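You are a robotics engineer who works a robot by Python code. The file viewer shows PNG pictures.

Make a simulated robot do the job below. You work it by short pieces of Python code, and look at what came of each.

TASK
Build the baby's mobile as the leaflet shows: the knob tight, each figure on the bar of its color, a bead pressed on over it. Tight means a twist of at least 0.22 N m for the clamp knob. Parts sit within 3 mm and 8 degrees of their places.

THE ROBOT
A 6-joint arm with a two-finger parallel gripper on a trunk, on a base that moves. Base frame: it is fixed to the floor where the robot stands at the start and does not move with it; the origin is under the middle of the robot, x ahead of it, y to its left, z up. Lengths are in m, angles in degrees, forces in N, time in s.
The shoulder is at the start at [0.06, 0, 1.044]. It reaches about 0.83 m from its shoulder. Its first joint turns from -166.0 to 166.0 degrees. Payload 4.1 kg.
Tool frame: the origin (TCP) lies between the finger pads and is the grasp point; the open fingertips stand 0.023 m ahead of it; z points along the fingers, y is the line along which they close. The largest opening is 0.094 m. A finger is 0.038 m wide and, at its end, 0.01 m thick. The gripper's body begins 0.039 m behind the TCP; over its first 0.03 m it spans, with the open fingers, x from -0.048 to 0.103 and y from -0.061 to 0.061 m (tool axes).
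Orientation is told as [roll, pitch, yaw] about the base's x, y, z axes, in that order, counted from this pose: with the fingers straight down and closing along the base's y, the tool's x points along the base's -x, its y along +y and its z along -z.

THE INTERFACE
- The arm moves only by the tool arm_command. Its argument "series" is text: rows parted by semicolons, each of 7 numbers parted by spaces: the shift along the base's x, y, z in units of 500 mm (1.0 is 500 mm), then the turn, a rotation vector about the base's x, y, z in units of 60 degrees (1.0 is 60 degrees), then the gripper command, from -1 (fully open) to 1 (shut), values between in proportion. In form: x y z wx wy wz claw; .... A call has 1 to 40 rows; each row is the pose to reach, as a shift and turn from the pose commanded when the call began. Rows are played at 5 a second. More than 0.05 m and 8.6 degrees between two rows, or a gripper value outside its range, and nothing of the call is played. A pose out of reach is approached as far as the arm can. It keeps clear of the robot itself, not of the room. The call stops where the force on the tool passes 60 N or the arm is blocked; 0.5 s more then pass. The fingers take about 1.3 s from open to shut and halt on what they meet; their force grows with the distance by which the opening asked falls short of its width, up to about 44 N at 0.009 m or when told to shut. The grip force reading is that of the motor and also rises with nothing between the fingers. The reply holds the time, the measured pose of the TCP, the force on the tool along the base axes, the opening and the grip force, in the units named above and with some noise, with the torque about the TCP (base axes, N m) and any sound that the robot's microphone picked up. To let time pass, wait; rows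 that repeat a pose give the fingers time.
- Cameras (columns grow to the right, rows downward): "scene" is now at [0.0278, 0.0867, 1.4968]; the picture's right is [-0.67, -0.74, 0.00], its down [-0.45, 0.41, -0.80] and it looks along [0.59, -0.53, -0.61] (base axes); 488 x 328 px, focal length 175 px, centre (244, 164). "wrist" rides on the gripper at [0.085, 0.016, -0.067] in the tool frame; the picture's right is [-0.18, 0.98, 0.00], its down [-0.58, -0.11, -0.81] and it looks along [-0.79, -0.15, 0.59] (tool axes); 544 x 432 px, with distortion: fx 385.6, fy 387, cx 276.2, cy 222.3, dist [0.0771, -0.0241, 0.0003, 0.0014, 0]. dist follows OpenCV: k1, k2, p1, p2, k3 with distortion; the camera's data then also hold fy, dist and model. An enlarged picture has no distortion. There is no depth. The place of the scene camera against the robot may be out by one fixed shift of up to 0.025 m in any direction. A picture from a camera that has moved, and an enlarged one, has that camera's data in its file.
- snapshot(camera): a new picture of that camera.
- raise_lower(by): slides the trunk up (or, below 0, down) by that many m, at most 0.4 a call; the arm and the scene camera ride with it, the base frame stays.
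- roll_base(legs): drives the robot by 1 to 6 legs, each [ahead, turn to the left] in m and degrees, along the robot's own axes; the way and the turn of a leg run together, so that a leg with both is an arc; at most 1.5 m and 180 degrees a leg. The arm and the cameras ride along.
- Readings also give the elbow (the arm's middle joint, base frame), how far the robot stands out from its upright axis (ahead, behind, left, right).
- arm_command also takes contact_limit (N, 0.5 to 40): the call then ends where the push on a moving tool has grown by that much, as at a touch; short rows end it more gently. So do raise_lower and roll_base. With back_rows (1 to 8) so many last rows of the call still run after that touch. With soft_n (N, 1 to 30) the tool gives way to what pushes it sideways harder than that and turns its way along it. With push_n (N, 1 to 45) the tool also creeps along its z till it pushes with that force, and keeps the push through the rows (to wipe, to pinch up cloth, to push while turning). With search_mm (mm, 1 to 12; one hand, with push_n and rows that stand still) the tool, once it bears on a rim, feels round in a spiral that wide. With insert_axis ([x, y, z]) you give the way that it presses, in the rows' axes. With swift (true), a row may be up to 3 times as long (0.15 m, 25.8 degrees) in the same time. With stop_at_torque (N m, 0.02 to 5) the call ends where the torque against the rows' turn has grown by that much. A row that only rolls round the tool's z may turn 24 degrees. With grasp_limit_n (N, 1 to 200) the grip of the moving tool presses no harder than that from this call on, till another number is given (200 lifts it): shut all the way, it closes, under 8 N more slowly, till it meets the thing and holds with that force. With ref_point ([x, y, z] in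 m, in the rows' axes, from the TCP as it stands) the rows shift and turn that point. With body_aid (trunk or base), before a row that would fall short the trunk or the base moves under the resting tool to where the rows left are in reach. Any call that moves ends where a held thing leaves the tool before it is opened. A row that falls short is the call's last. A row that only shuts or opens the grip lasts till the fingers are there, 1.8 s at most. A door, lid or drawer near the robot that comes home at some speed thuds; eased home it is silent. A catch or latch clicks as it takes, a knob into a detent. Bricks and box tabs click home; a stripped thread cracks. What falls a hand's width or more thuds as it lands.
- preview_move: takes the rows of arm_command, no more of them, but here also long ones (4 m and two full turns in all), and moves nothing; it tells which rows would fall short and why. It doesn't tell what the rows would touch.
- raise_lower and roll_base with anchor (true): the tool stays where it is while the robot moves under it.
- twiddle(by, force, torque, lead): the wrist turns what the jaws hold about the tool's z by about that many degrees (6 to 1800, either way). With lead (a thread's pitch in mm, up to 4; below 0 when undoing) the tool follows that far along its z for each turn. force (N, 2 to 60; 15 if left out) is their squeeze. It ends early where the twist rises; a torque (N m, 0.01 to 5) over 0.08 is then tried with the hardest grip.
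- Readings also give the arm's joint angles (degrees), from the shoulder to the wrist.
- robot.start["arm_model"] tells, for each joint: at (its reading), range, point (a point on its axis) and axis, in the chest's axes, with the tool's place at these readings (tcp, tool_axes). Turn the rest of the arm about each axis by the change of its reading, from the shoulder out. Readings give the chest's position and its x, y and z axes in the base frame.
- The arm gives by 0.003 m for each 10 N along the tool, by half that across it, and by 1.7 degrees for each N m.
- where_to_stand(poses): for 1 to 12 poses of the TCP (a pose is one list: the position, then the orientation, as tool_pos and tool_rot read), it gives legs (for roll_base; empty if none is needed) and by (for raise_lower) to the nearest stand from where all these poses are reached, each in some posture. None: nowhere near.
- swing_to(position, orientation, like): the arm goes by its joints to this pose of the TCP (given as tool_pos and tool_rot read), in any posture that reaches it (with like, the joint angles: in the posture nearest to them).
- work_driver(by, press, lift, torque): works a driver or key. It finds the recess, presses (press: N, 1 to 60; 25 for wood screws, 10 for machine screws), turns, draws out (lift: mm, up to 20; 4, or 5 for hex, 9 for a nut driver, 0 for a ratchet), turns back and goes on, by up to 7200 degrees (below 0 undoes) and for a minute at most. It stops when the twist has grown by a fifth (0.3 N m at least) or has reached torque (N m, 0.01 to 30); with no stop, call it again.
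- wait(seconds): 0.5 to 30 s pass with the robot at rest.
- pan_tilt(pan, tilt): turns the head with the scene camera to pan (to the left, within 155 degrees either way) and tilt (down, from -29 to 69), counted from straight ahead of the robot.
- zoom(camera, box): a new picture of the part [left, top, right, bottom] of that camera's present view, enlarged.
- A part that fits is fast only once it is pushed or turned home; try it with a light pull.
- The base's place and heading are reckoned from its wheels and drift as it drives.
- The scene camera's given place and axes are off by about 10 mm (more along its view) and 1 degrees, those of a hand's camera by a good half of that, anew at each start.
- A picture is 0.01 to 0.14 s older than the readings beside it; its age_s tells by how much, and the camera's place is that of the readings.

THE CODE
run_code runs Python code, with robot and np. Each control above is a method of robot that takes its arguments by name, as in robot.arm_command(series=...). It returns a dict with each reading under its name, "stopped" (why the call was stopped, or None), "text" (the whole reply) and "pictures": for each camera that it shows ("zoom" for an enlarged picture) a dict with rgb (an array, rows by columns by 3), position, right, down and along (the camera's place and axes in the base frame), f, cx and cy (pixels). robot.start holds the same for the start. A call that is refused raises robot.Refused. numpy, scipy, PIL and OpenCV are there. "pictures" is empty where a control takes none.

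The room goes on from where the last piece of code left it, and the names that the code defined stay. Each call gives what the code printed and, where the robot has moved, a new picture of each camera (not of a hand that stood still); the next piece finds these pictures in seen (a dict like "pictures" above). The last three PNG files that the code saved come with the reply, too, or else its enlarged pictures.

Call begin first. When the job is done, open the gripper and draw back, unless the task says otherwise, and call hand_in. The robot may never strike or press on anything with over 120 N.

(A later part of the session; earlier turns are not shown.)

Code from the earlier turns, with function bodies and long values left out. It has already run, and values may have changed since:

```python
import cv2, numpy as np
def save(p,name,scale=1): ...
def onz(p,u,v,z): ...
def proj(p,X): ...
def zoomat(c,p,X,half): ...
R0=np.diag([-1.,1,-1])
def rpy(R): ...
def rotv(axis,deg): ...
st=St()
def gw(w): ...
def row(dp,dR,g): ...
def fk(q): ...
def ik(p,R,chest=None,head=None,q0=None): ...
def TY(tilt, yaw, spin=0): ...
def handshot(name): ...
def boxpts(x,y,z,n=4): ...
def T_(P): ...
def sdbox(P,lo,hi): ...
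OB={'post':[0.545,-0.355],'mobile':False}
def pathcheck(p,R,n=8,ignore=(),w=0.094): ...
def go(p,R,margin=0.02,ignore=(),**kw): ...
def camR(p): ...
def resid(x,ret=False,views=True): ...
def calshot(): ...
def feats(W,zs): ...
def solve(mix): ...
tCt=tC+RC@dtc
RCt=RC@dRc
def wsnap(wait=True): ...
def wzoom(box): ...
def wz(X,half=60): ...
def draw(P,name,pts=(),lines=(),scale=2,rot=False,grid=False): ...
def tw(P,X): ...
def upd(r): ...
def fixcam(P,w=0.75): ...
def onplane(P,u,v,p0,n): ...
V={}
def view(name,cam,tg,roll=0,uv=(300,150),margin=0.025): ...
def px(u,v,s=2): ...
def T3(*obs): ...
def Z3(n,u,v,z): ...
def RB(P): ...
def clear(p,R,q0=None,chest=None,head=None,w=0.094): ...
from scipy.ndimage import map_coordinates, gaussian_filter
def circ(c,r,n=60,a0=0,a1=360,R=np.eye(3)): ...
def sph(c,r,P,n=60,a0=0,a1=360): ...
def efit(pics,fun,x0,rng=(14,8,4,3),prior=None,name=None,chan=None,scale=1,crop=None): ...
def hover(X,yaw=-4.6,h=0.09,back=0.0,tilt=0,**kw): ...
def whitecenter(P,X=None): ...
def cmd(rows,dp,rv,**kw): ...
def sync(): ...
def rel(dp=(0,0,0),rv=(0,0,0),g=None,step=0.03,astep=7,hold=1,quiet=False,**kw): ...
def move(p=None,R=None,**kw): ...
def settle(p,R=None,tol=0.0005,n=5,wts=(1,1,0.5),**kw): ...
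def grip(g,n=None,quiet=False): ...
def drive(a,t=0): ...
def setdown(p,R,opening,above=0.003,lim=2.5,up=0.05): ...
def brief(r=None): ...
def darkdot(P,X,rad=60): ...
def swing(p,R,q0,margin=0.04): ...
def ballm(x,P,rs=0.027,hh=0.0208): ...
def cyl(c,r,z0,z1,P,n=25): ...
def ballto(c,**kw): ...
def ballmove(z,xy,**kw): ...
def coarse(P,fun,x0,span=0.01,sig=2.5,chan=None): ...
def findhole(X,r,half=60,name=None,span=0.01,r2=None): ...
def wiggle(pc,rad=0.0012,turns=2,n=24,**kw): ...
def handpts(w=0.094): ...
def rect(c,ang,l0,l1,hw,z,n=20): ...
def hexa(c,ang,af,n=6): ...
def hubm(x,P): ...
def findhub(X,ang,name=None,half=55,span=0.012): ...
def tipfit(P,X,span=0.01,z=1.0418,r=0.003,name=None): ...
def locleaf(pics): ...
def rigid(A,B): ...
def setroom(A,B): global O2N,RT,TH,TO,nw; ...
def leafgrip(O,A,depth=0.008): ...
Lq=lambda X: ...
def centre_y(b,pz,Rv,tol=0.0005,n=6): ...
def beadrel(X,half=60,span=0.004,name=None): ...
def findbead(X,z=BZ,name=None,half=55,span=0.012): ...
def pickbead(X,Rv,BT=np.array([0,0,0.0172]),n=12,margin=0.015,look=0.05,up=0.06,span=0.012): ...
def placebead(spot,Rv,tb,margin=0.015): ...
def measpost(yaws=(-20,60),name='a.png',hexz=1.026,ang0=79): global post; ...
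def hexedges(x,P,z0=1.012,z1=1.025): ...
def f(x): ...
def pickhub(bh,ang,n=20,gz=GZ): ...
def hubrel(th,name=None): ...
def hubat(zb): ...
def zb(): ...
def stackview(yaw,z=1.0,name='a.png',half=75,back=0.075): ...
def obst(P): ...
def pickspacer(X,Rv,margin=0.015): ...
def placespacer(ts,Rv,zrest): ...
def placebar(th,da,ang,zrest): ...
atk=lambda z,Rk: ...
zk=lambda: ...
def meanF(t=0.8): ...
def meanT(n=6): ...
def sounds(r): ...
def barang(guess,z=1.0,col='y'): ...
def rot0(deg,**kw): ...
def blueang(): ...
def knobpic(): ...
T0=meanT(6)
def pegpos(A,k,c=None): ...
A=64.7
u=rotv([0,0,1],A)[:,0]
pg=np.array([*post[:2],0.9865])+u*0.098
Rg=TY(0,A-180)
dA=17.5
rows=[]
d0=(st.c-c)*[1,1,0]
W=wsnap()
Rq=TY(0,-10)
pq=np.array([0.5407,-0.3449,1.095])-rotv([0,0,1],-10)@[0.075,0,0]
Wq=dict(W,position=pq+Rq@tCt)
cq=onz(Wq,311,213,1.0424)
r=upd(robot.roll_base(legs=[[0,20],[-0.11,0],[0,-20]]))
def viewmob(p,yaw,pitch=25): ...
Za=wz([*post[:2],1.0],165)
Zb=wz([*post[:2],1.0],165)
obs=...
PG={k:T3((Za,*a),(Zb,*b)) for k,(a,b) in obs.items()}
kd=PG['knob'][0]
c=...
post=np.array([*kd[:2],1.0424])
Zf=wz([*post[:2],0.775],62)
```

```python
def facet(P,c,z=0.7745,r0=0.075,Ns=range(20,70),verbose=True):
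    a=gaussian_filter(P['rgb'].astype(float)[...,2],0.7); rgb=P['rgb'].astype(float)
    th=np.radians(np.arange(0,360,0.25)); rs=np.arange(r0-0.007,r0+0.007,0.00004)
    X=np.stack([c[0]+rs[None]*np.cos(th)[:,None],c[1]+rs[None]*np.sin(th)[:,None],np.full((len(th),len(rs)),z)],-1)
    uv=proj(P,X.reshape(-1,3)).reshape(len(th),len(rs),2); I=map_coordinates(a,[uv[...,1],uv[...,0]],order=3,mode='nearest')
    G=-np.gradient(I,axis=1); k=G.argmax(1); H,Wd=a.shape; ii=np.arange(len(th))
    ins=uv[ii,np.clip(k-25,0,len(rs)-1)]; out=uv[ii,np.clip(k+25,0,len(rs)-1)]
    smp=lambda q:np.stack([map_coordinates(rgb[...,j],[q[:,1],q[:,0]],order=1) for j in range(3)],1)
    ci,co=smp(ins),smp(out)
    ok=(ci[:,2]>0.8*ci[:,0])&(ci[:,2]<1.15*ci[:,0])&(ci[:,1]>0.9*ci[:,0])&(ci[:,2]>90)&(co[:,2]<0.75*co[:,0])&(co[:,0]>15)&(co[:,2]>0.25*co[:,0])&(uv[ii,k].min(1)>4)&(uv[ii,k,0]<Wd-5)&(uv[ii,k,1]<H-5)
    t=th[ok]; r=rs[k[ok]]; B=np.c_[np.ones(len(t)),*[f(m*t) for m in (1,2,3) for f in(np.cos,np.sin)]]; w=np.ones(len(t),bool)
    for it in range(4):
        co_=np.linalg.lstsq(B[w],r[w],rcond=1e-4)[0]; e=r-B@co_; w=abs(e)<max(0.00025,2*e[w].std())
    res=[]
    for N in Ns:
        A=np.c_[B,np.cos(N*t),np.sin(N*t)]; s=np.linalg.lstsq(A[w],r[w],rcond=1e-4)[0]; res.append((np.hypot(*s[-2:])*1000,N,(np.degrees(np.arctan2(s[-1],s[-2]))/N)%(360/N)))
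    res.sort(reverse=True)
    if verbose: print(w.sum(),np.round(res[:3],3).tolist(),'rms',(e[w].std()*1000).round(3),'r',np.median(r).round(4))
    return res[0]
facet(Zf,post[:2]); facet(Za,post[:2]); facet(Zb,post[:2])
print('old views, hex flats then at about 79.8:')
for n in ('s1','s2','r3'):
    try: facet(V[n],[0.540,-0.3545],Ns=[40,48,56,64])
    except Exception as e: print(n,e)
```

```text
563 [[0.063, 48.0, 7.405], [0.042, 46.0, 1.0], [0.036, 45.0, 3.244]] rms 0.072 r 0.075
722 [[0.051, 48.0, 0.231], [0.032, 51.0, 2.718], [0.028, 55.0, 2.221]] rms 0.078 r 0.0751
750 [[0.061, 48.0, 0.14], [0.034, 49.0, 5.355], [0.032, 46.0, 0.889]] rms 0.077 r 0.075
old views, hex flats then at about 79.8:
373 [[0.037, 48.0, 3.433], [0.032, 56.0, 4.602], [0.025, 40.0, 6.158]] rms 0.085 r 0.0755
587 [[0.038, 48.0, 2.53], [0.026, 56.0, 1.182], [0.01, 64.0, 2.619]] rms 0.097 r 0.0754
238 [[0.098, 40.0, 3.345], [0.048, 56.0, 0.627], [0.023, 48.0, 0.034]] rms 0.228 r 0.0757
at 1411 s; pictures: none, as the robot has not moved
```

```python
ANG=[81.4,138.55,189.6]; ZB=[0.960,0.988,1.016]
def setbars(): OB['bars']=list(zip(ANG,ZB))
setbars()
def turnbar(k,side,dA,r=0.098,yawflip=None,n=8,lim=6):
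    A=ANG[k]+180*side; u=rotv([0,0,1],A)[:,0]; pg=np.array([*post[:2],ZB[k]+0.0265])+u*r; Rg=TY(0,A-180)
    q,e,_=ik(pg,Rg,q0=[20,20,0,110,0,40,-((A-180+20+180)%360-180)]); assert e<0.002,q
    yaw_to(A-180,[*pg[:2],1.13],g=gw(0.032))
    go(pg+[0,0,0.035],Rg,quiet=True,margin=0.005,step=0.015); r_=move(pg,Rg,step=0.004,contact_limit=3,quiet=True); assert not r_['stopped']; settle(pg,Rg)
    F0=meanF(); T0=meanT(2); grip(1,n,quiet=True)
    rows=[]; c=np.array([*post[:2],0]); d0=(st.c-c)*[1,1,0]; m=int(abs(dA)/0.5)+1
    for i in range(m):
        a=dA*(i+1)/m; rows.append(row(rotv([0,0,1],a)@d0-d0,[0,0,a],1))
    y0=rpy(st.R)[2]; r_=upd(robot.arm_command(series='; '.join(rows+[rows[-1]]),contact_limit=lim)); sync()
    F=meanF()-F0; T=meanT(2)-T0; print('turned',(rpy(st.R)[2]-y0).round(1),'torque about post',(T[2]+np.cross((st.p-c)*[1,1,0],F)[2]).round(3),r_['stopped'])
    rel(g=gw(0.032),hold=3,quiet=True); rel([0,0,1.13-st.c[2]],quiet=True,step=0.015)
def yaw_to(yaw,p,g=None,R=None):
    # turn about the vertical the way the last joint allows, while going to p
    Rt=TY(0,yaw) if R is None else R; C=np.array(st.r['chest axes']).T; sh=np.array(st.r['chest position'])+C@[0.06,0,0]
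    az=np.degrees(np.arctan2(p[1]-sh[1],p[0]-sh[0])); want=-((yaw-az+180)%360-180)
    az0=np.degrees(np.arctan2(st.p[1]-sh[1],st.p[0]-sh[0])); y0=rpy(st.R)[2]; cur=-((y0-az0+180)%360-180)
    tot=-(want-cur)+(az-az0); n=int(abs(tot)//100)+1; p0=st.c.copy()
    for i in range(1,n+1):
        go(p0+(np.array(p)-p0)*i/n,Rt if i==n else TY(0,y0+tot*i/n),quiet=True,g=g,margin=0.012)
def blob(P,X,rad=14,r=0.0022):
    # centre of a peg's light top near X
    f=lambda x,P:[circ([x[0],x[1],X[2]],r,24)]
    x,q=efit([P],f,coarse(P,f,X[:2],0.004,sig=1.2),rng=(3,2)); return np.array([*x,X[2]])
def barfit(P,k,a0,c):
    # edges of the bar's top face, by colour
    hsv=cv2.cvtColor(np.ascontiguousarray(P['rgb']),cv2.COLOR_RGB2HSV).astype(float); h=hsv[...,0]
    m=[(h>98)&(h<115)&(hsv[...,1]>90),(h>19)&(h<32)&(hsv[...,1]>175),((h>155)|(h<2))&(hsv[...,1]>60)&(hsv[...,1]<170)][k]&(hsv[...,2]>60)
    v,u=np.nonzero(m); d=np.c_[(u-P['cx'])/P['f'],(v-P['cy'])/P['f'],np.ones(len(u))]@np.array([P['right'],P['down'],P['along']])
    X=P['position']+d*((ZB[k]+0.006-P['position'][2])/d[:,2])[:,None]; Q=(X-[c[0],c[1],0])@rotv([0,0,1],a0)
    pts=[]
    for s in np.r_[np.arange(-0.1,-0.044,0.005),np.arange(0.045,0.101,0.005)]:
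        y=Q[(abs(Q[:,0]-s)<0.0025)&(abs(Q[:,1])<0.03),1]
        if len(y)>30:
            lo,hi=np.percentile(y,[1,99])
            if 0.015<hi-lo<0.03: pts.append((s,(lo+hi)/2))
    pts=np.array(pts); w=np.ones(len(pts),bool)
    for it in range(3):
        co=np.polyfit(pts[w,0],pts[w,1],1); e=pts[:,1]-np.polyval(co,pts[:,0]); w=abs(e)<max(0.0004,1.5*e[w].std())
    return round(a0+float(np.degrees(np.arctan(co[0]))),2)
def survey(name=None):
    global post
    yaw_to(-2,[0.47,-0.345,1.22]); viewmob([0.47,-0.345,1.25],-2,28); Z=wz([*post[:2],1.0],165)
    P=wz([*post[:2],1.052],35); kd=onz(P,*darkdot(P,[*post[:2],1.0516],70),1.0516); post=np.array([*kd[:2],1.0424]); OB['post']=post[:2]
    for k in range(3): ANG[k]=barfit(Z,k,ANG[k],post)
    setbars(); fa=facet(wz([*post[:2],0.775],70),post[:2],Ns=[48],verbose=False)
    g=np.log(P['rgb'].astype(float)+20); th=np.radians(np.arange(0,360,1.)); 
    print('post',post[:2].round(4),'bars',ANG,'as blue',np.round([ANG[0],ANG[1]-60,ANG[2]-120],1),'facet',round(fa[2],2),round(fa[0],3))
    if name: draw(Z,name,scale=1)
    return P
K0=survey(); turnbar(0,0,-6.2); K1=survey('a.png'); save(np.hstack([K0['rgb'],K1['rgb']]),'b.png')
```

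```text
post [ 0.5382 -0.3413] bars [81.31, 138.3, 189.61] as blue [81.3 78.3 69.6] facet 0.21 0.066
turned -6.0 torque about post 0.13 None
post [ 0.5399 -0.3404] bars [75.39, 133.29, 186.0] as blue [75.4 73.3 66. ] facet 5.32 0.056
at 1445 s; pictures: scene, wrist, a.png, b.png
```

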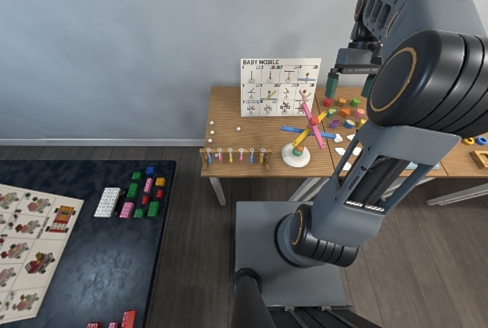

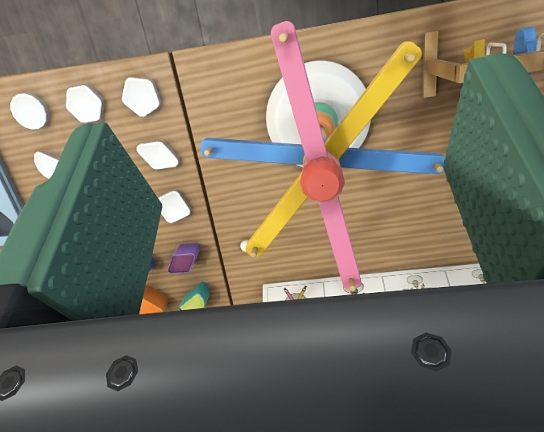

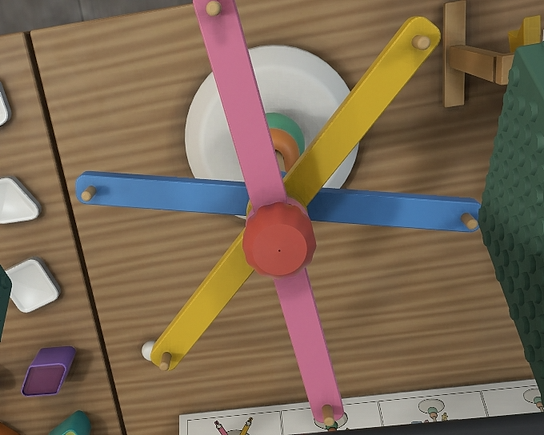

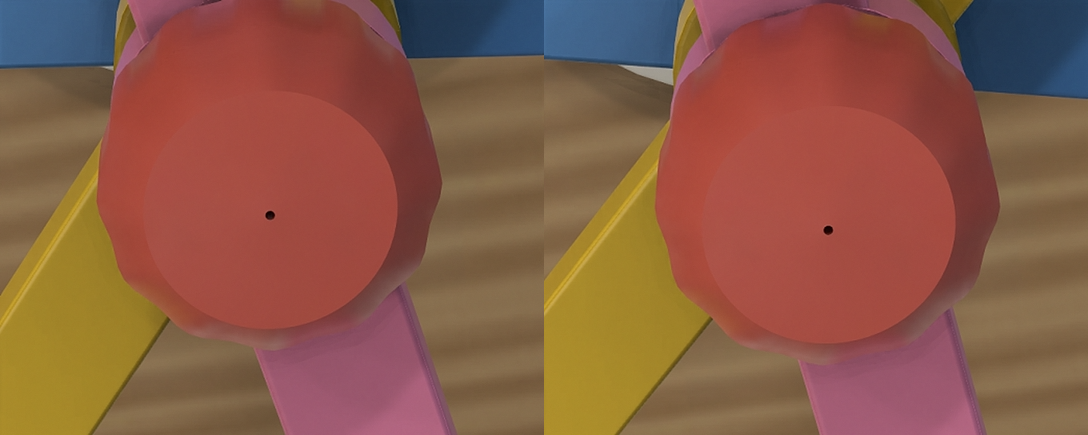

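```python
def pressturn(dA,N=14):
    yaw=ANG[2]-90-dA/2; Rg=TY(0,yaw)
    yaw_to(yaw,[*post[:2],1.12],g=gw(0.056)); go([*post[:2],1.058],Rg,quiet=True,margin=0.002,ignore=('post',),step=0.01); settle([*post[:2],1.056],Rg)
    T0=meanT(3); r=rel([0,0,-0.008],step=0.0006,contact_limit=3,quiet=True); print('touch',st.p[2].round(4)); assert abs(st.p[2]-1.051)<0.003
    r=upd(robot.arm_command(series='; '.join([row([0,0,0],[0,0,0],st.grip)]*8),push_n=N)); sync(); y0=rpy(st.R)[2]
    n=int(np.ceil(abs(dA)/2.5))
    for i in range(n):
        m=5; rows=[row([0,0,0],[0,0,dA/n*(j+1)/m],st.grip) for j in range(m)]
        r=upd(robot.arm_command(series='; '.join(rows+[rows[-1]]))); T=np.array(r['wrist_torque'])-T0
        print((rpy(st.R)[2]-y0).round(1),T.round(2),r['contact_force'],sounds(r))
        if abs(T[2])>0.42: break
    upd(robot.arm_command(series='; '.join([row([0,0,0.004*(j+1)],[0,0,0],st.grip) for j in range(4)]))); sync(); rel([0,0,0.07],quiet=True,step=0.02)
pressturn(15); K2=survey('a.png'); save(np.hstack([K1['rgb'],K2['rgb']]),'b.png')
```

```text
p [ 0.5411 -0.3405  1.0506] rpy [0.2, 0.0, 88.5] F [-0.4, 0.5, 0.9] T [0.02, -0.03, 0.01] w 0.0557 g 0.0 J [14.4, 25.9, 0.0, 105.7, 0.1, 48.5, -106.0] STOP stopped in row 15: the force on the tool changed by as much as was asked; the commanded po
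touch 1.0506
2.0 [ 0.04  0.15 -0.08] [-1.4, -0.1, 13.4] []
4.6 [ 0.07  0.2  -0.09] [-1.3, 2.8, 12.9] []
7.2 [ 0.05  0.19 -0.13] [1.9, 0.8, 12.4] []
9.6 [ 0.04  0.15 -0.1 ] [-0.1, 0.5, 13.1] []
12.0 [ 0.04  0.19 -0.11] [-0.4, 2.9, 15.6] []
14.5 [ 0.03  0.15 -0.11] [-0.6, -0.2, 13.1] []
post [ 0.54   -0.3413] bars [81.02, 140.22, 200.48] as blue [81.  80.2 80.5] facet 5.23 0.059
at 1474 s; pictures: scene, wrist, a.png, b.png
```

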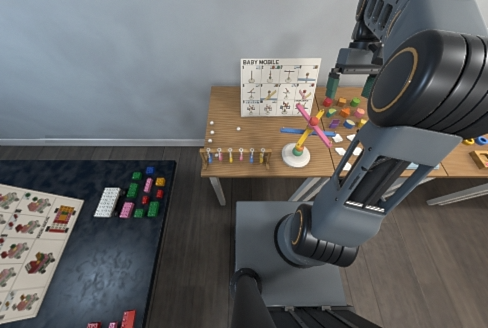

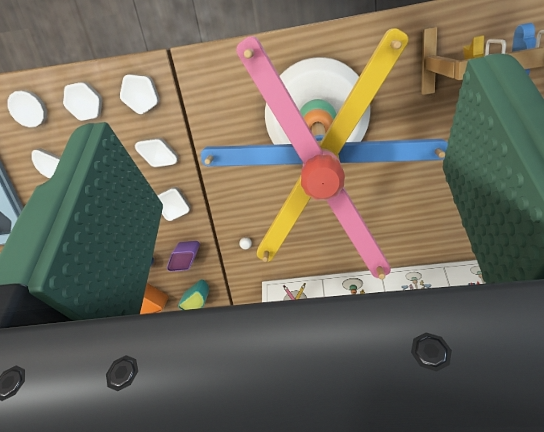

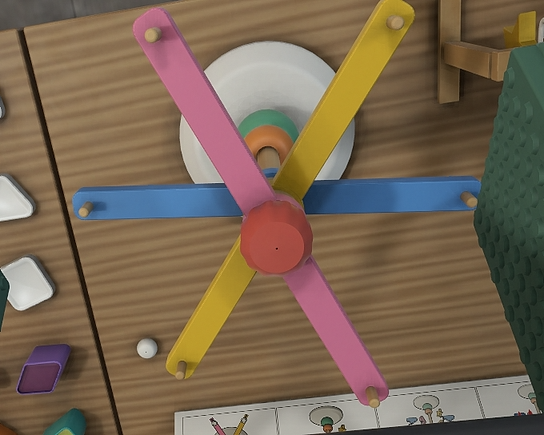

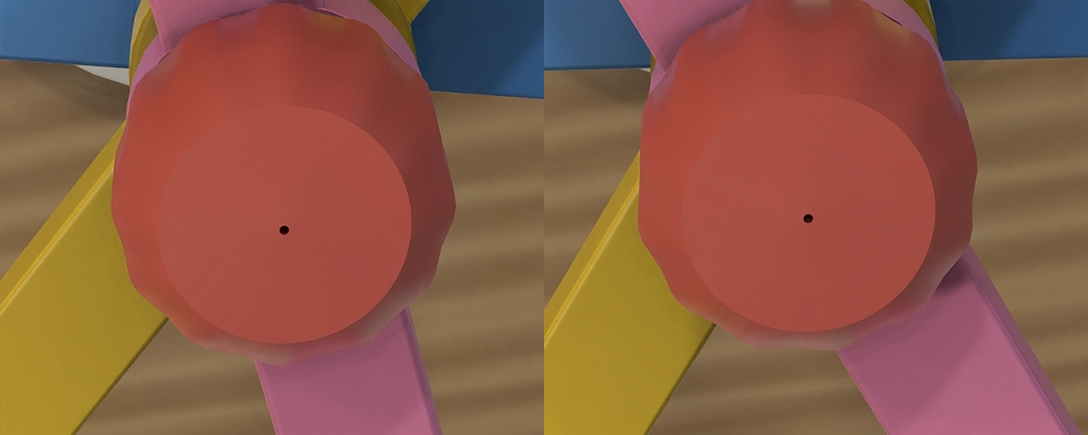

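```python
import inspect, datetime
P=survey('sv.png'); draw(P,'kn.png',scale=1)
```

```text
post [ 0.5399 -0.3403] bars [81.01, 140.23, 200.58] as blue [81.  80.2 80.6] facet 5.24 0.056
at 1477 s; pictures: scene, wrist, sv.png, kn.png
```

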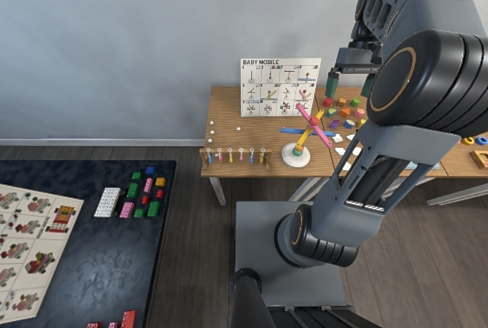

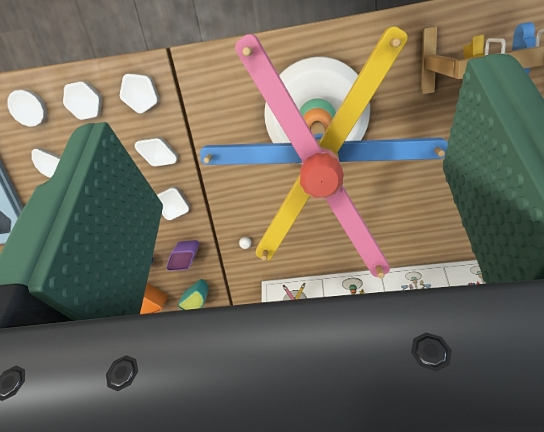

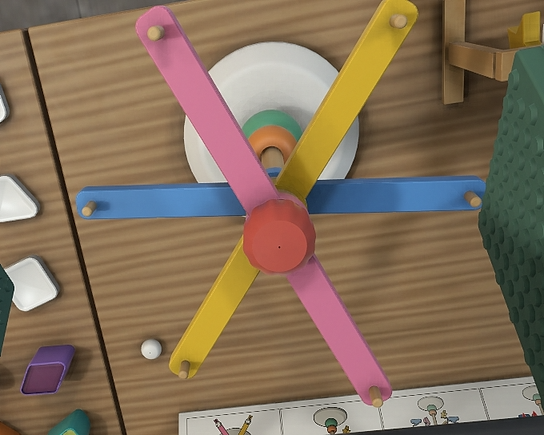

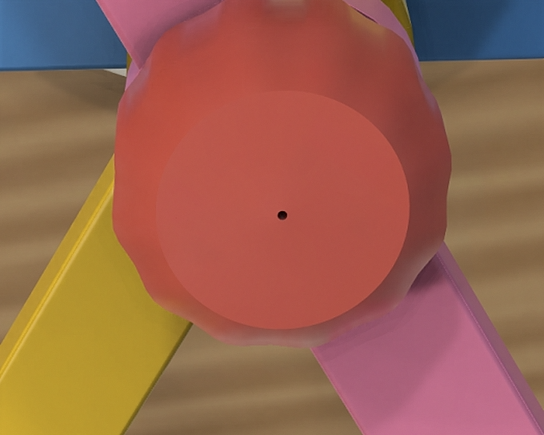

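```python
K2b=P
def knobgrip(yaw=0,N=20):
    global T0,y0,F0k
    Rg=TY(0,yaw)
    yaw_to(yaw,[*post[:2],1.13],g=gw(0.056)); go([*post[:2],1.09],Rg,quiet=True,margin=0.002,ignore=('post',),step=0.01)
    P=wz([*post[:2],1.0516],35); kd=onz(P,*darkdot(P,[*post[:2],1.0516],70),1.0516); print('dot',kd.round(4))
    r=move([*kd[:2],1.0585],Rg,step=0.004,contact_limit=4,quiet=True); assert not r['stopped']; print(settle([*kd[:2],1.0585],Rg))
    F0k=meanF(); T0=meanT(8); grip(1,7,quiet=True); grip(1,200,quiet=True); print('gripped',st.r['width'],(meanT(3)-T0).round(3),(meanF()-F0k).round(1))
    if N: knobpush(N)
    y0=rpy(st.R)[2]
def knobpush(N=20):
    r=upd(robot.arm_command(series='; '.join([row([0,0,0],[0,0,0],1)]*10),push_n=N)); sync(); print('push',st.p.round(4),r['contact_force'])
def klog(d,n=3):
    r=rot0(d); T=meanT(n)-T0; print('%.1f  Tz %.3f  z %.4f Fz %.1f'%(rpy(st.R)[2]-y0,T[2],st.p[2],st.r['contact_force'][2]),sounds(r)); return T[2]
knobgrip(0)
Pa=wsnap(); draw(Pa,'a.png',scale=1)
for i in range(6):
    t=klog(-1)
    if t>0.33: break
Pb=wsnap(); draw(Pb,'b.png',scale=1)
```

```text
code51:7: RuntimeWarning: invalid value encountered in scalar divide
  return (w*xx).sum()/w.sum(),(w*yy).sum()/w.sum()
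dot [nan nan nan]
Traceback (most recent call last):
  File "code134", line 8, in knobgrip
    r=move([*kd[:2],1.0585],Rg,step=0.004,contact_limit=4,quiet=True); assert not r['stopped']; print(settle([*kd[:2],1.0585],Rg))
  File "code49", line 31, in move
    return rel(dp,rv,**kw)
  File "code49", line 23, in rel
    r=cmd(rows,dp*m/n,rv*m/n,**kw)
  File "code49", line 4, in cmd
    r=upd(robot.arm_command(series='; '.join(rows),**kw))
          ~~~~~~~~~~~~~~~~~^^^^^^^^^^^^^^^^^^^^^^^^^^^^^
Refused: series must be text of numbers, spaces and semicolons
at 1481 s; pictures: scene, wrist, 1699_zoom.png
```

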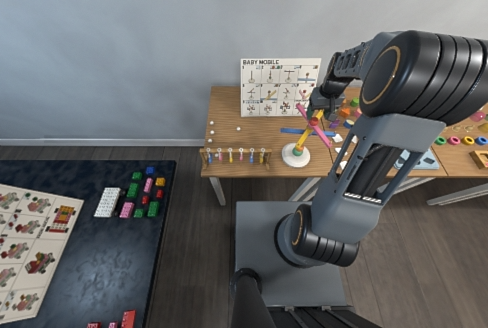

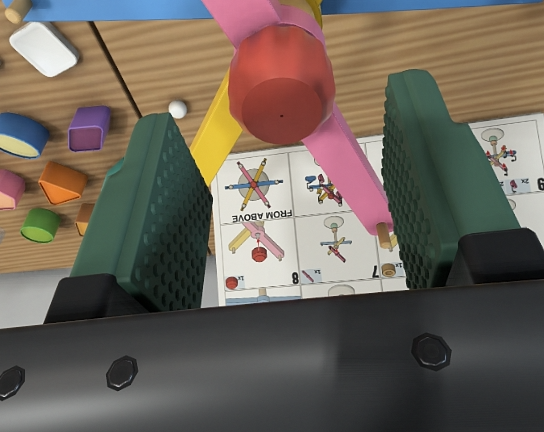

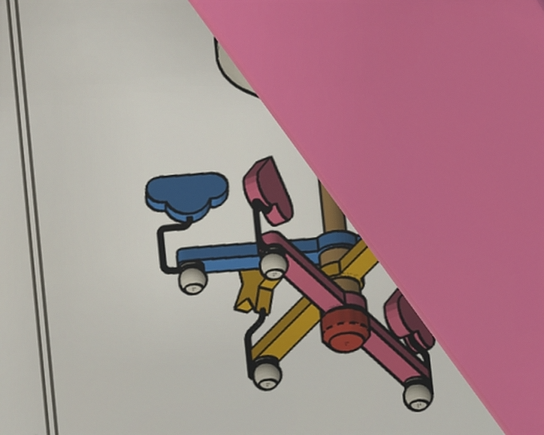

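```python
print(st.p,st.c,rpy(st.R))
```

```text
[ 0.5405 -0.3392  1.0882] [ 0.5401 -0.34    1.0895] [-0.0586 -0.3069 -0.049 ]
at 1481 s; pictures: none, as the robot has not moved
```

```python
def knobgrip(yaw=0,N=20,approach=True):
    global T0,y0,F0k
    Rg=TY(0,yaw)
    if approach: yaw_to(yaw,[*post[:2],1.13],g=gw(0.056)); go([*post[:2],1.09],Rg,quiet=True,margin=0.002,ignore=('post',),step=0.01)
    wsnap(); P=wz([*post[:2],1.0516],35); kd=onz(P,*darkdot(P,[*post[:2],1.0516],90),1.0516); print('dot',kd.round(4)); assert np.linalg.norm(kd[:2]-post[:2])<0.004
    r=move([*kd[:2],1.0585],Rg,step=0.004,contact_limit=4,quiet=True); assert not r['stopped']; print(settle([*kd[:2],1.0585],Rg))
    F0k=meanF(); T0=meanT(8); grip(1,7,quiet=True); grip(1,200,quiet=True); print('gripped',st.r['width'],(meanT(3)-T0).round(3),(meanF()-F0k).round(1))
    if N: knobpush(N)
    y0=rpy(st.R)[2]
sync()
knobgrip(0,approach=False)
Pa=wsnap(); draw(Pa,'a.png',scale=1)
for i in range(6):
    t=klog(-1)
    if t>0.33: break
Pb=wsnap(); draw(Pb,'b.png',scale=1)
```

```text
dot [ 0.5391 -0.3403  1.0516]
[-0.01 -0.08 -0.13]
gripped 0.0341 [-0.005 -0.01   0.02 ] [ 0.1 -0.8  0.3]
push [ 0.5409 -0.34    1.0581] [-1.9, -0.3, 19.5]
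-0.9  Tz 0.070  z 1.0581 Fz 16.6 []
-1.7  Tz 0.080  z 1.0581 Fz 17.6 []
-2.8  Tz 0.067  z 1.0578 Fz 17.6 []
-4.0  Tz 0.067  z 1.0578 Fz 16.1 []
-4.7  Tz 0.067  z 1.0577 Fz 16.8 []
-5.9  Tz 0.077  z 1.0581 Fz 16.7 []
at 1512 s; pictures: scene, wrist, a.png, b.png
```

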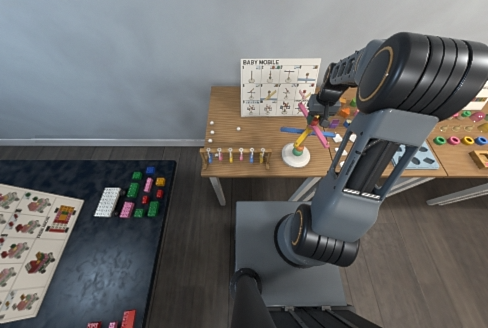

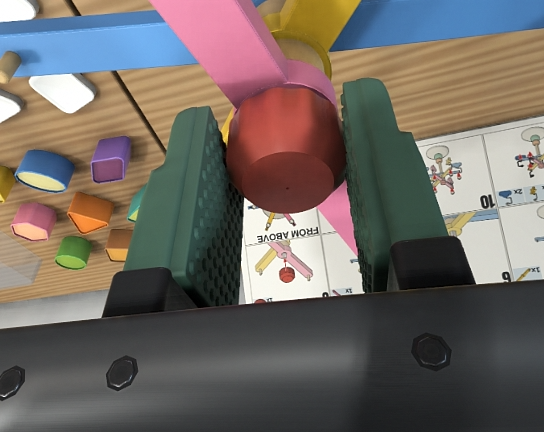

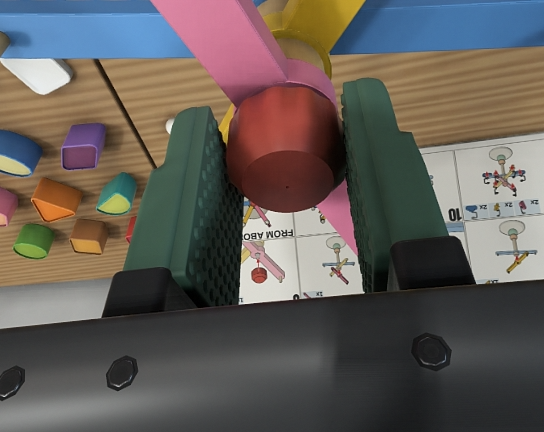

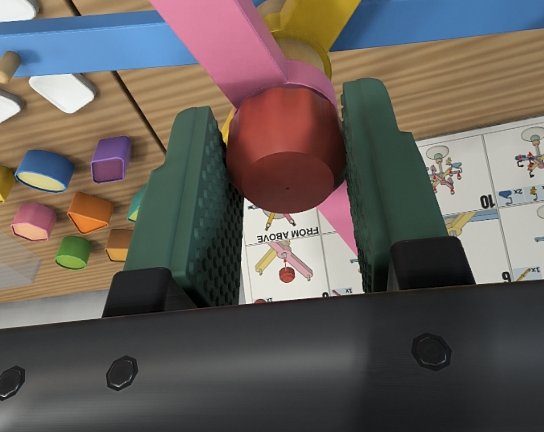

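```python
for i in range(16):
    t=klog(-1,2)
    if t>0.33: break
Pc=wsnap(); draw(Pc,'c.png',scale=1)
```

```text
-6.8  Tz 0.090  z 1.0580 Fz 17.6 []
-7.9  Tz 0.075  z 1.0577 Fz 17.0 []
-8.9  Tz 0.060  z 1.0577 Fz 17.4 []
-9.9  Tz 0.035  z 1.0578 Fz 14.5 []
-10.8  Tz 0.070  z 1.0583 Fz 17.8 []
-11.9  Tz 0.080  z 1.0579 Fz 16.5 []
-12.9  Tz 0.055  z 1.0580 Fz 15.4 []
-13.8  Tz 0.055  z 1.0577 Fz 18.1 []
-14.8  Tz 0.065  z 1.0575 Fz 18.5 []
-15.8  Tz 0.065  z 1.0577 Fz 17.5 []
-17.0  Tz 0.115  z 1.0570 Fz 17.7 []
-17.7  Tz 0.235  z 1.0572 Fz 17.6 []
-18.2  Tz 0.380  z 1.0565 Fz 16.8 []
at 1535 s; pictures: scene, wrist, c.png
```

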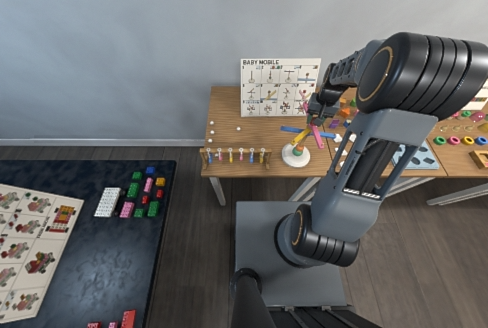

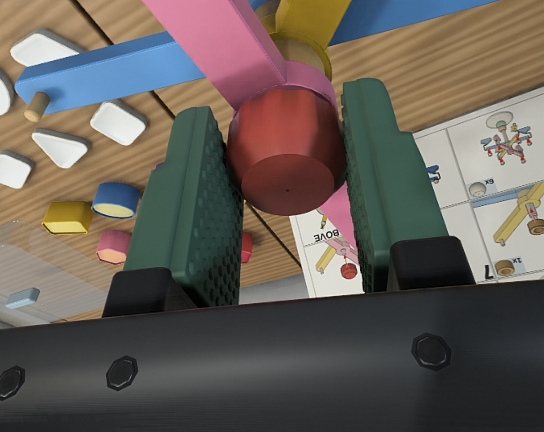

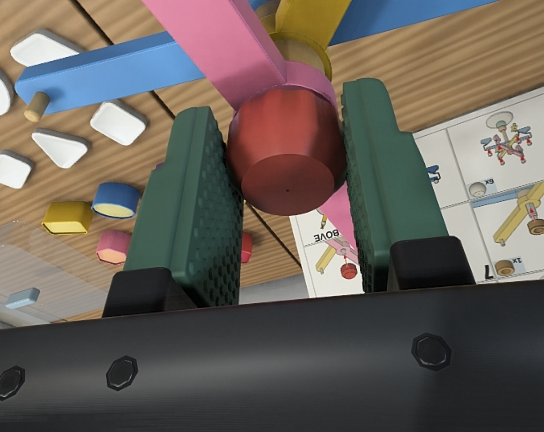

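```python
print('hold',(meanT(4)-T0).round(3),rpy(st.R)[2]-y0)
for i in range(9):
    t=klog(0.6,3)
    if t<-0.25: break
```

```text
hold [0.024 0.016 0.308] -18.51534916673719
-18.3  Tz 0.087  z 1.0568 Fz 17.6 []
-17.6  Tz 0.057  z 1.0563 Fz 18.0 []
-17.2  Tz 0.037  z 1.0571 Fz 15.5 []
-16.6  Tz -0.003  z 1.0574 Fz 15.3 []
-16.2  Tz -0.027  z 1.0573 Fz 16.8 []
-15.4  Tz 0.000  z 1.0570 Fz 17.5 []
-14.9  Tz 0.010  z 1.0569 Fz 15.5 []
-14.4  Tz -0.030  z 1.0571 Fz 15.3 []
-14.0  Tz -0.017  z 1.0571 Fz 15.4 []
at 1556 s; pictures: scene, wrist
```

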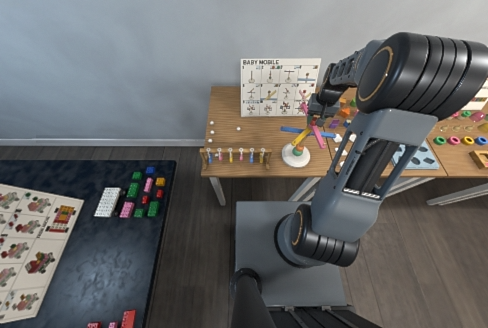

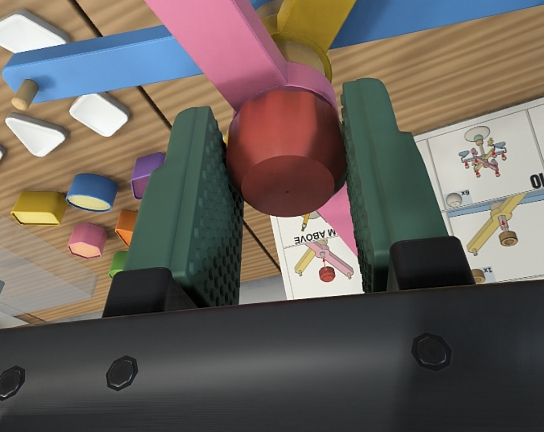

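```python
sync()
for i in range(12):
    upd(robot.arm_command(series='; '.join([row([0,0,0.001],[0,0,0],1)]*3)))
    F=meanF(1.0)-F0k
    print(st.p.round(4),F.round(1),(np.array(st.r['wrist_torque'])-T0).round(2),sounds(st.r))
    if F[2]<-3.0 or st.p[2]>1.0615: break
Pd=wsnap(); draw(Pd,'d.png',scale=1)
```

```text
[ 0.5397 -0.3409  1.0574] [-1.3  2.4 13.2] [ 0.14 -0.07  0.  ] []
[ 0.5397 -0.3405  1.0569] [-1.1  0.3 11. ] [ 0.03 -0.04 -0.02] []
[ 0.5398 -0.341   1.0569] [ 1.2 -0.2  8.7] [ 0.07 -0.07  0.03] []
[ 0.5398 -0.3411  1.0569] [ 1.8 -0.3  6.3] [ 0.   -0.12  0.03] []
[ 0.5402 -0.3408  1.0567] [ 1.6 -0.3  4.3] [ 0.02 -0.12  0.03] []
[ 0.5399 -0.3408  1.0568] [ 2.8 -0.5  2.7] [-0.01 -0.16  0.03] []
[ 0.5401 -0.3406  1.0568] [ 3.2 -0.6  0.2] [ 0.06 -0.21  0.06] []
[ 0.5398 -0.3407  1.0568] [-0.6 -0.4  0. ] [0.06 0.09 0.06] []
[ 0.5397 -0.3406  1.0568] [-1.2 -0.3 -2.9] [-0.03  0.05  0.02] []
[ 0.5399 -0.341   1.0562] [ 1.2  0.2 -6. ] [-0.02 -0.05  0.01] []
at 1574 s; pictures: scene, wrist, d.png
```

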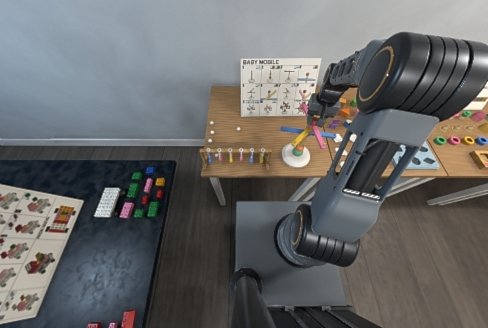

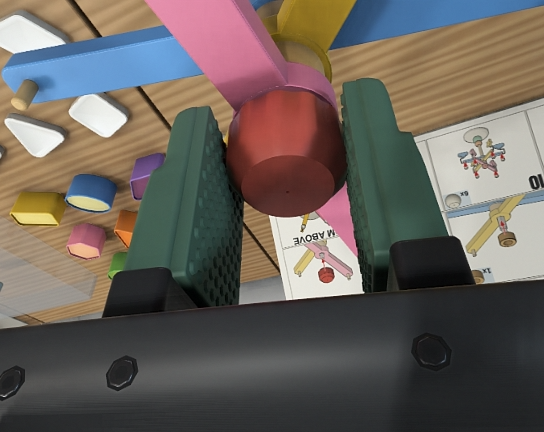

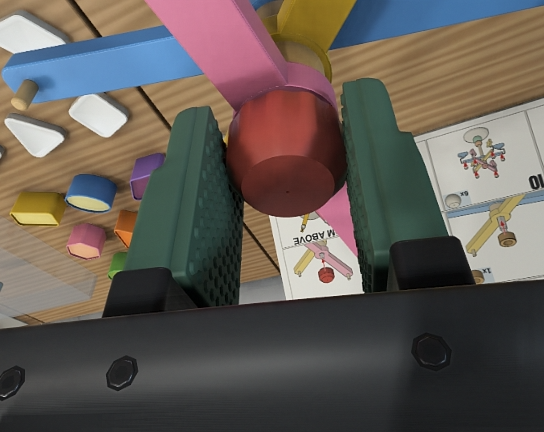

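```python
for i in range(5):
    upd(robot.arm_command(series='; '.join([row([0,0,0.001],[0,0,0],1)]*3)))
    F=meanF(1.5)-F0k
    print(st.p.round(4),F.round(1),(np.array(st.r['wrist_torque'])-T0).round(2),sounds(st.r))
    if F[2]<-12.0 or st.p[2]>1.0585: break
Pd=wsnap(); draw(Pd,'d.png',scale=1)
Z=zoomat('scene',[*post[:2],0.88],45) if False else None
```

```text
[ 0.5395 -0.341   1.0567] [ 0.5  0.1 -8.9] [-0.02 -0.04  0.01] []
[ 0.5392 -0.3404  1.0571] [ 0.2 -0.4 -9.8] [ 0.   -0.01  0.01] []
[ 0.5393 -0.3406  1.0579] [ 0.1 -0.1 -9.8] [-0.02  0.03  0.03] []
[ 0.5396 -0.3397  1.06  ] [ 0.  -0.  -9.8] [ 0.04 -0.01 -0.04] []
at 1583 s; pictures: scene, wrist, d.png
```

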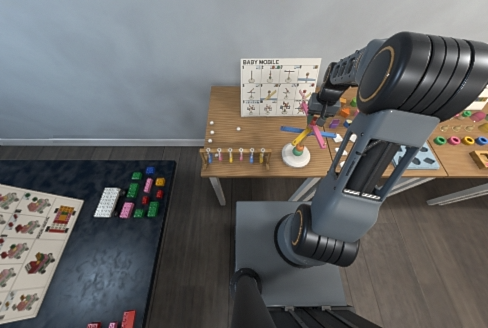

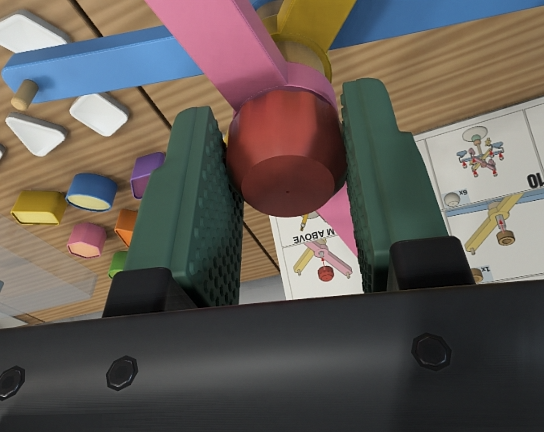

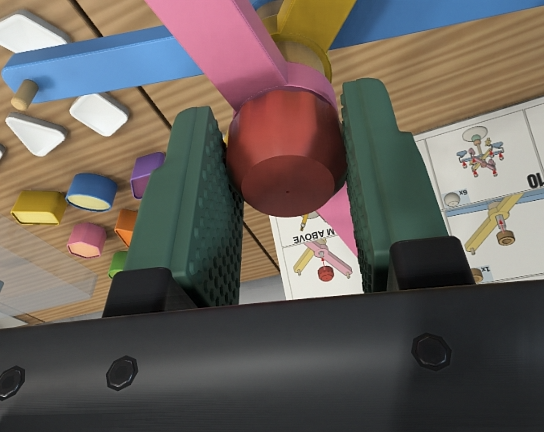

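```python
for i in range(14):
    upd(robot.arm_command(series='; '.join([row([0,0,-0.001],[0,0,0],1)]*3)))
    F=meanF(0.8)-F0k
    if F[2]>-1.2: break
print(st.p.round(4),F.round(1),rpy(st.R)[2]-y0)
def sweep(d,n,skip=1):
    out=[]
    for i in range(n):
        r=rot0(d); out.append((np.array(r['wrist_torque'])+meanT(2)*2)[2]/3-T0[2])
        if abs(out[-1])>0.25: break
    print('sweep',d,'to %.1f'%(rpy(st.R)[2]-y0),np.round(out,2),'mean %.3f'%np.mean(out[skip:]),'F',(meanF()-F0k).round(1),'z %.4f'%st.p[2]); return np.mean(out[skip:])
a=sweep(1,9); b=sweep(-1,9); print('friction, no push',(b-a)/2)
Pe=wsnap(); draw(Pe,'e.png',scale=1)
knobpush(28)
a=sweep(1,8); b=sweep(-1,8); print('friction, push',(b-a)/2)
```

```text
[ 0.5385 -0.34    1.0577] [-1.4  0.1 -0.2] -13.815350824788222
sweep 1 to -4.5 [-0.06 -0.06 -0.03 -0.01 -0.03 -0.04 -0.01 -0.01 -0.06] mean -0.032 F [0.1 2.9 2.6] z 1.0580
sweep -1 to -13.4 [0.1  0.1  0.09 0.1  0.1  0.09 0.1  0.09 0.03] mean 0.088 F [4.1 0.8 2.5] z 1.0579
friction, no push 0.05999999999999999
push [ 0.5392 -0.3414  1.0557] [0.8, 0.9, 28.9]
sweep 1 to -5.9 [-0.02 -0.01 -0.07 -0.05 -0.02 -0.05 -0.04 -0.04] mean -0.040 F [ 1.4  0.7 24. ] z 1.0540
sweep -1 to -13.6 [0.07 0.08 0.11 0.09 0.1  0.1  0.07 0.06] mean 0.088 F [ 2.1  0.9 24.1] z 1.0531
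friction, push 0.06357142857142857
at 1661 s; pictures: scene, wrist, e.png
```

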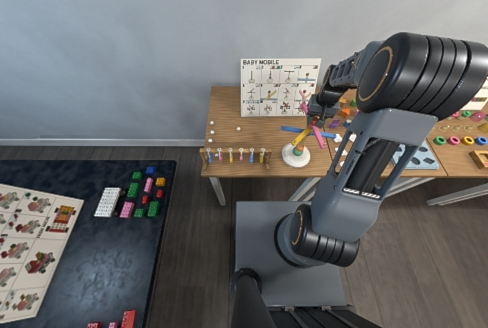

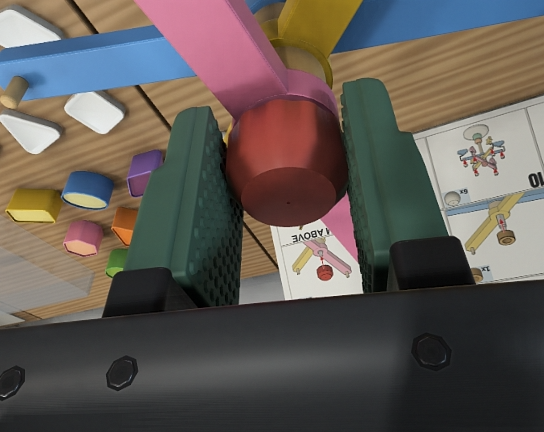

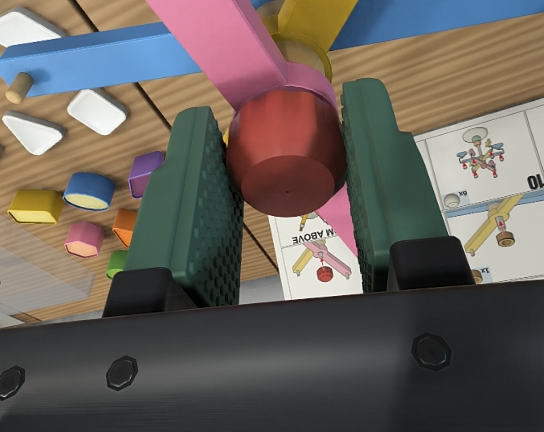

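```python
def regrip(N=18,z=1.060):
    global T0,F0k
    R=st.R.copy(); upd(robot.arm_command(series='; '.join([row([0,0,0],[0,0,0],gw(0.05))]*3))); st.grip=gw(0.05); sync()
    yw=rpy(st.R)[2]; move([*st.p[:2],1.075],TY(0,yw),step=0.008,quiet=True,g=gw(0.05)); wsnap(); P=wz([*post[:2],1.0516],35); kd=onz(P,*darkdot(P,[*post[:2],1.0516],100),1.0516); print('dot',kd.round(4)); assert np.linalg.norm(kd[:2]-post[:2])<0.005
    r=move([*kd[:2],z],TY(0,yw),step=0.004,contact_limit=4,quiet=True); assert not r['stopped']; settle([*kd[:2],z],TY(0,yw))
    F0k=meanF(); T0=meanT(10); grip(1,7,quiet=True); grip(1,200,quiet=True)
    if N: knobpush(N)
def trace(d,n,lim=0.36):
    out=[]
    for i in range(n):
        r=rot0(d); t=r['wrist_torque'][2]-T0[2]; out.append((rpy(st.R)[2]-y0,t))
        if sounds(r): print(sounds(r))
        if abs(t)>lim: break
    print(' '.join('%.1f:%.2f'%o for o in out),'| z %.4f Fz %.1f'%(st.p[2],st.r['contact_force'][2])); return np.array(out)
regrip()
Pa=wsnap()
tr1=trace(1,40)
Pb=wsnap(); draw(Pa,'a.png',scale=1); draw(Pb,'b.png',scale=1)
```

```text
dot [ 0.5394 -0.3411  1.0516]
push [ 0.5394 -0.3403  1.0609] [-2.1, 0.5, 17.1]
-13.1:-0.09 -12.0:-0.07 -11.0:-0.06 -9.8:-0.13 -9.0:-0.08 -8.0:-0.09 -6.9:-0.12 -5.9:-0.07 -4.7:-0.11 -4.0:-0.09 -3.1:-0.05 -2.0:-0.10 -1.0:-0.09 -0.1:-0.11 0.9:-0.15 1.9:-0.15 2.9:-0.20 3.7:-0.24 4.8:-0.21 5.6:-0.25 6.7:-0.23 7.8:-0.23 8.7:-0.26 9.6:-0.25 10.7:-0.24 11.9:-0.28 13.0:-0.23 13.6:-0.24 14.7:-0.22 15.9:-0.23 16.5:-0.25 17.7:-0.23 18.9:-0.26 19.5:-0.23 21.1:-0.23 21.7:-0.22 22.6:-0.24 23.8:-0.22 24.5:-0.22 25.8:-0.22 | z 1.0590 Fz 10.4
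at 1706 s; pictures: scene, wrist, a.png, b.png
```

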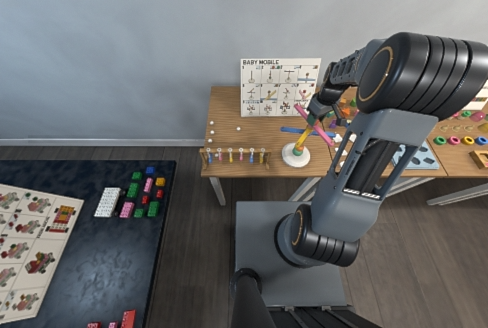

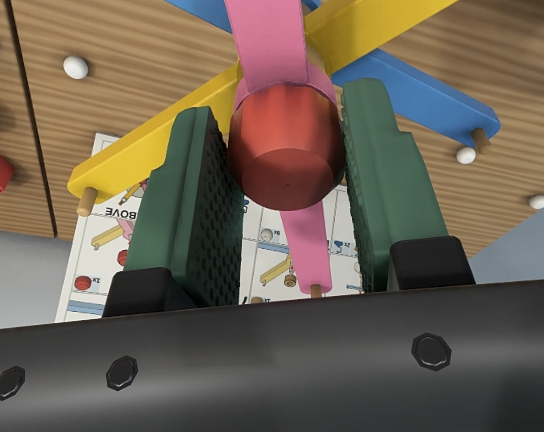

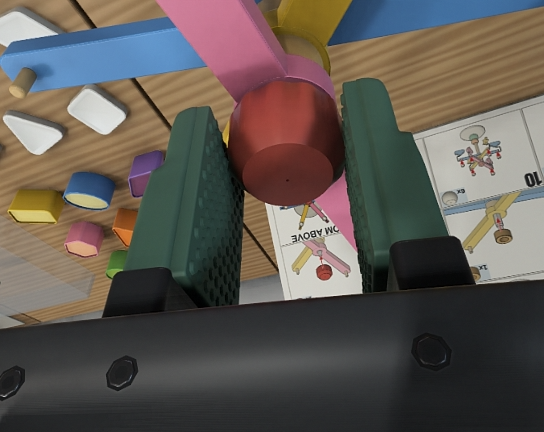

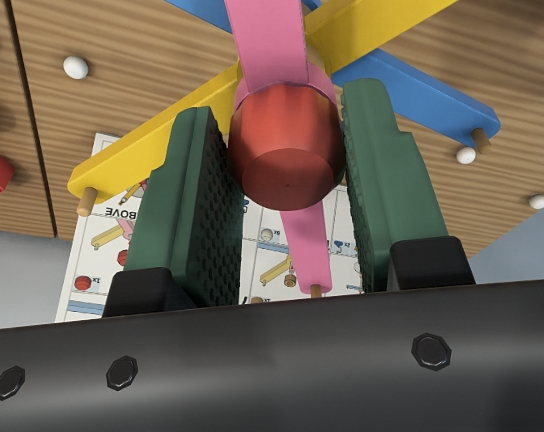

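```python
knobpush(20)
tr2=trace(-1,60,lim=0.36)
Pc=wsnap(); draw(Pc,'c.png',scale=1)
```

```text
push [ 0.5399 -0.3412  1.0588] [-1.7, -1.6, 19.8]
25.3:-0.07 24.4:-0.04 23.5:-0.05 22.7:0.01 21.4:0.02 20.4:0.05 19.6:0.04 18.5:0.12 17.4:0.11 16.5:0.11 15.5:0.08 14.7:0.10 13.6:0.12 12.8:0.06 11.8:0.13 10.6:0.08 9.7:0.07 8.7:0.11 7.7:0.08 6.7:0.09 5.7:0.07 4.8:0.08 3.6:0.14 2.7:0.07 1.6:0.12 0.7:0.09 -0.2:0.18 -1.1:0.18 -2.1:0.16 -3.0:0.20 -4.0:0.22 -4.9:0.25 -5.9:0.25 -7.2:0.29 -8.0:0.26 -9.1:0.26 -9.9:0.30 -11.0:0.30 -11.8:0.26 -12.9:0.32 -14.2:0.32 -15.1:0.27 -15.9:0.30 -16.9:0.33 -18.0:0.31 -19.1:0.29 -20.2:0.24 -20.6:0.38 | z 1.0563 Fz 13.0
at 1742 s; pictures: scene, wrist, c.png
```

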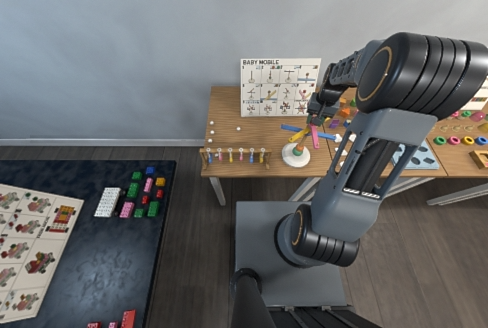

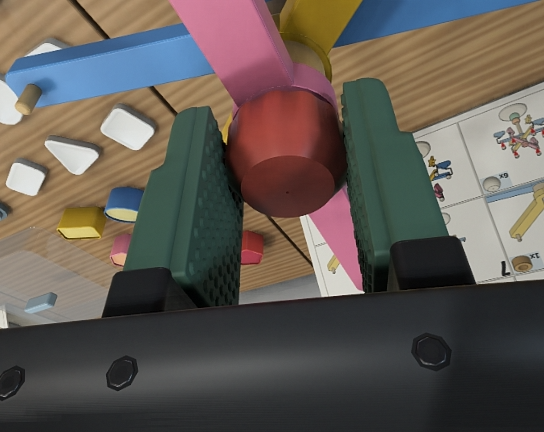

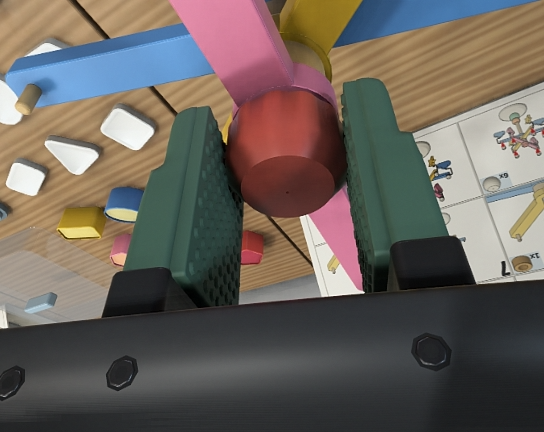

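```python
def angof(P,uv,z):
    X=onz(P,*uv,z); d=X[:2]-post[:2]; return round(float(np.degrees(np.arctan2(d[1],d[0]))),1),round(float(np.linalg.norm(d)),4)
print('a blue',angof(Pa,(27,72),0.972),'pink edges',angof(Pa,(209,0),1.028))
print('b blue',angof(Pb,(478,132),0.972),'yellow',angof(Pb,(92,190),1.0),'pink',angof(Pb,(316,287),1.028),angof(Pb,(263,0),1.028))
print('c blue',angof(Pc,(34,88),0.972),'pink',angof(Pc,(215,0),1.028))
print((meanT(4)-T0).round(3),st.r['contact_force'],rpy(st.R)[2]-y0)
```

```text
a blue (-104.6, 0.1105) pink edges (-176.5, 0.0415)
b blue (78.2, 0.1102) yellow (-41.0, 0.1107) pink (24.9, 0.1109) (-153.8, 0.0384)
c blue (-108.7, 0.1103) pink (173.1, 0.042)
[-0.122  0.005  0.408] [-1.2, -2.4, 12.9] -20.965086671019353
at 1744 s; pictures: scene, wrist
```

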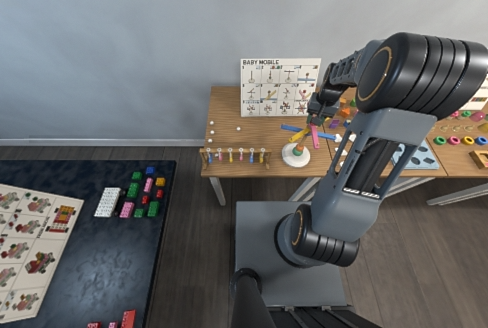

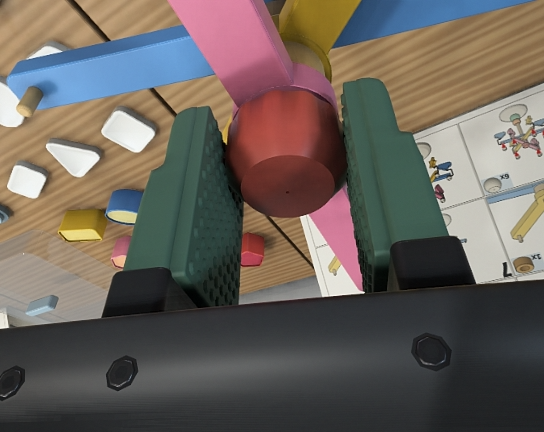

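```python
knobpush(32)
print('start',(meanT(2)-T0).round(2),rpy(st.R)[2]-y0)
Ps=[wsnap(False)]
for i in range(6):
    t=klog(-0.3,2)
    if t>0.5: break
Ps.append(wsnap(False))
upd(robot.wait(seconds=3)); print('after hold',(meanT(2)-T0).round(2),rpy(st.R)[2]-y0,st.p[2])
for i in range(9):
    t=klog(0.5,2)
    if t<-0.2 or st.p[2]<1.0522: break
Ps.append(wsnap(False))
for i,p in enumerate(Ps): draw(p,'h%d.png'%i,scale=1)
```

```text
push [ 0.5405 -0.3409  1.0513] [-4.6, -1.9, 30.8]
start [-0.09  0.11  0.25] -21.165720812524217
-21.2  Tz 0.345  z 1.0513 Fz 30.1 []
-21.5  Tz 0.460  z 1.0515 Fz 29.8 []
-21.5  Tz 0.450  z 1.0515 Fz 29.7 []
-21.7  Tz 0.420  z 1.0515 Fz 30.0 []
-22.3  Tz 0.410  z 1.0496 Fz 26.5 []
-22.2  Tz 0.495  z 1.0496 Fz 26.9 []
after hold [-0.18  0.12  0.65] -22.182703929571236 1.0493414517807902
-22.2  Tz 0.515  z 1.0497 Fz 26.4 []
at 1762 s; pictures: scene, wrist, h0.png, h1.png, h2.png
```

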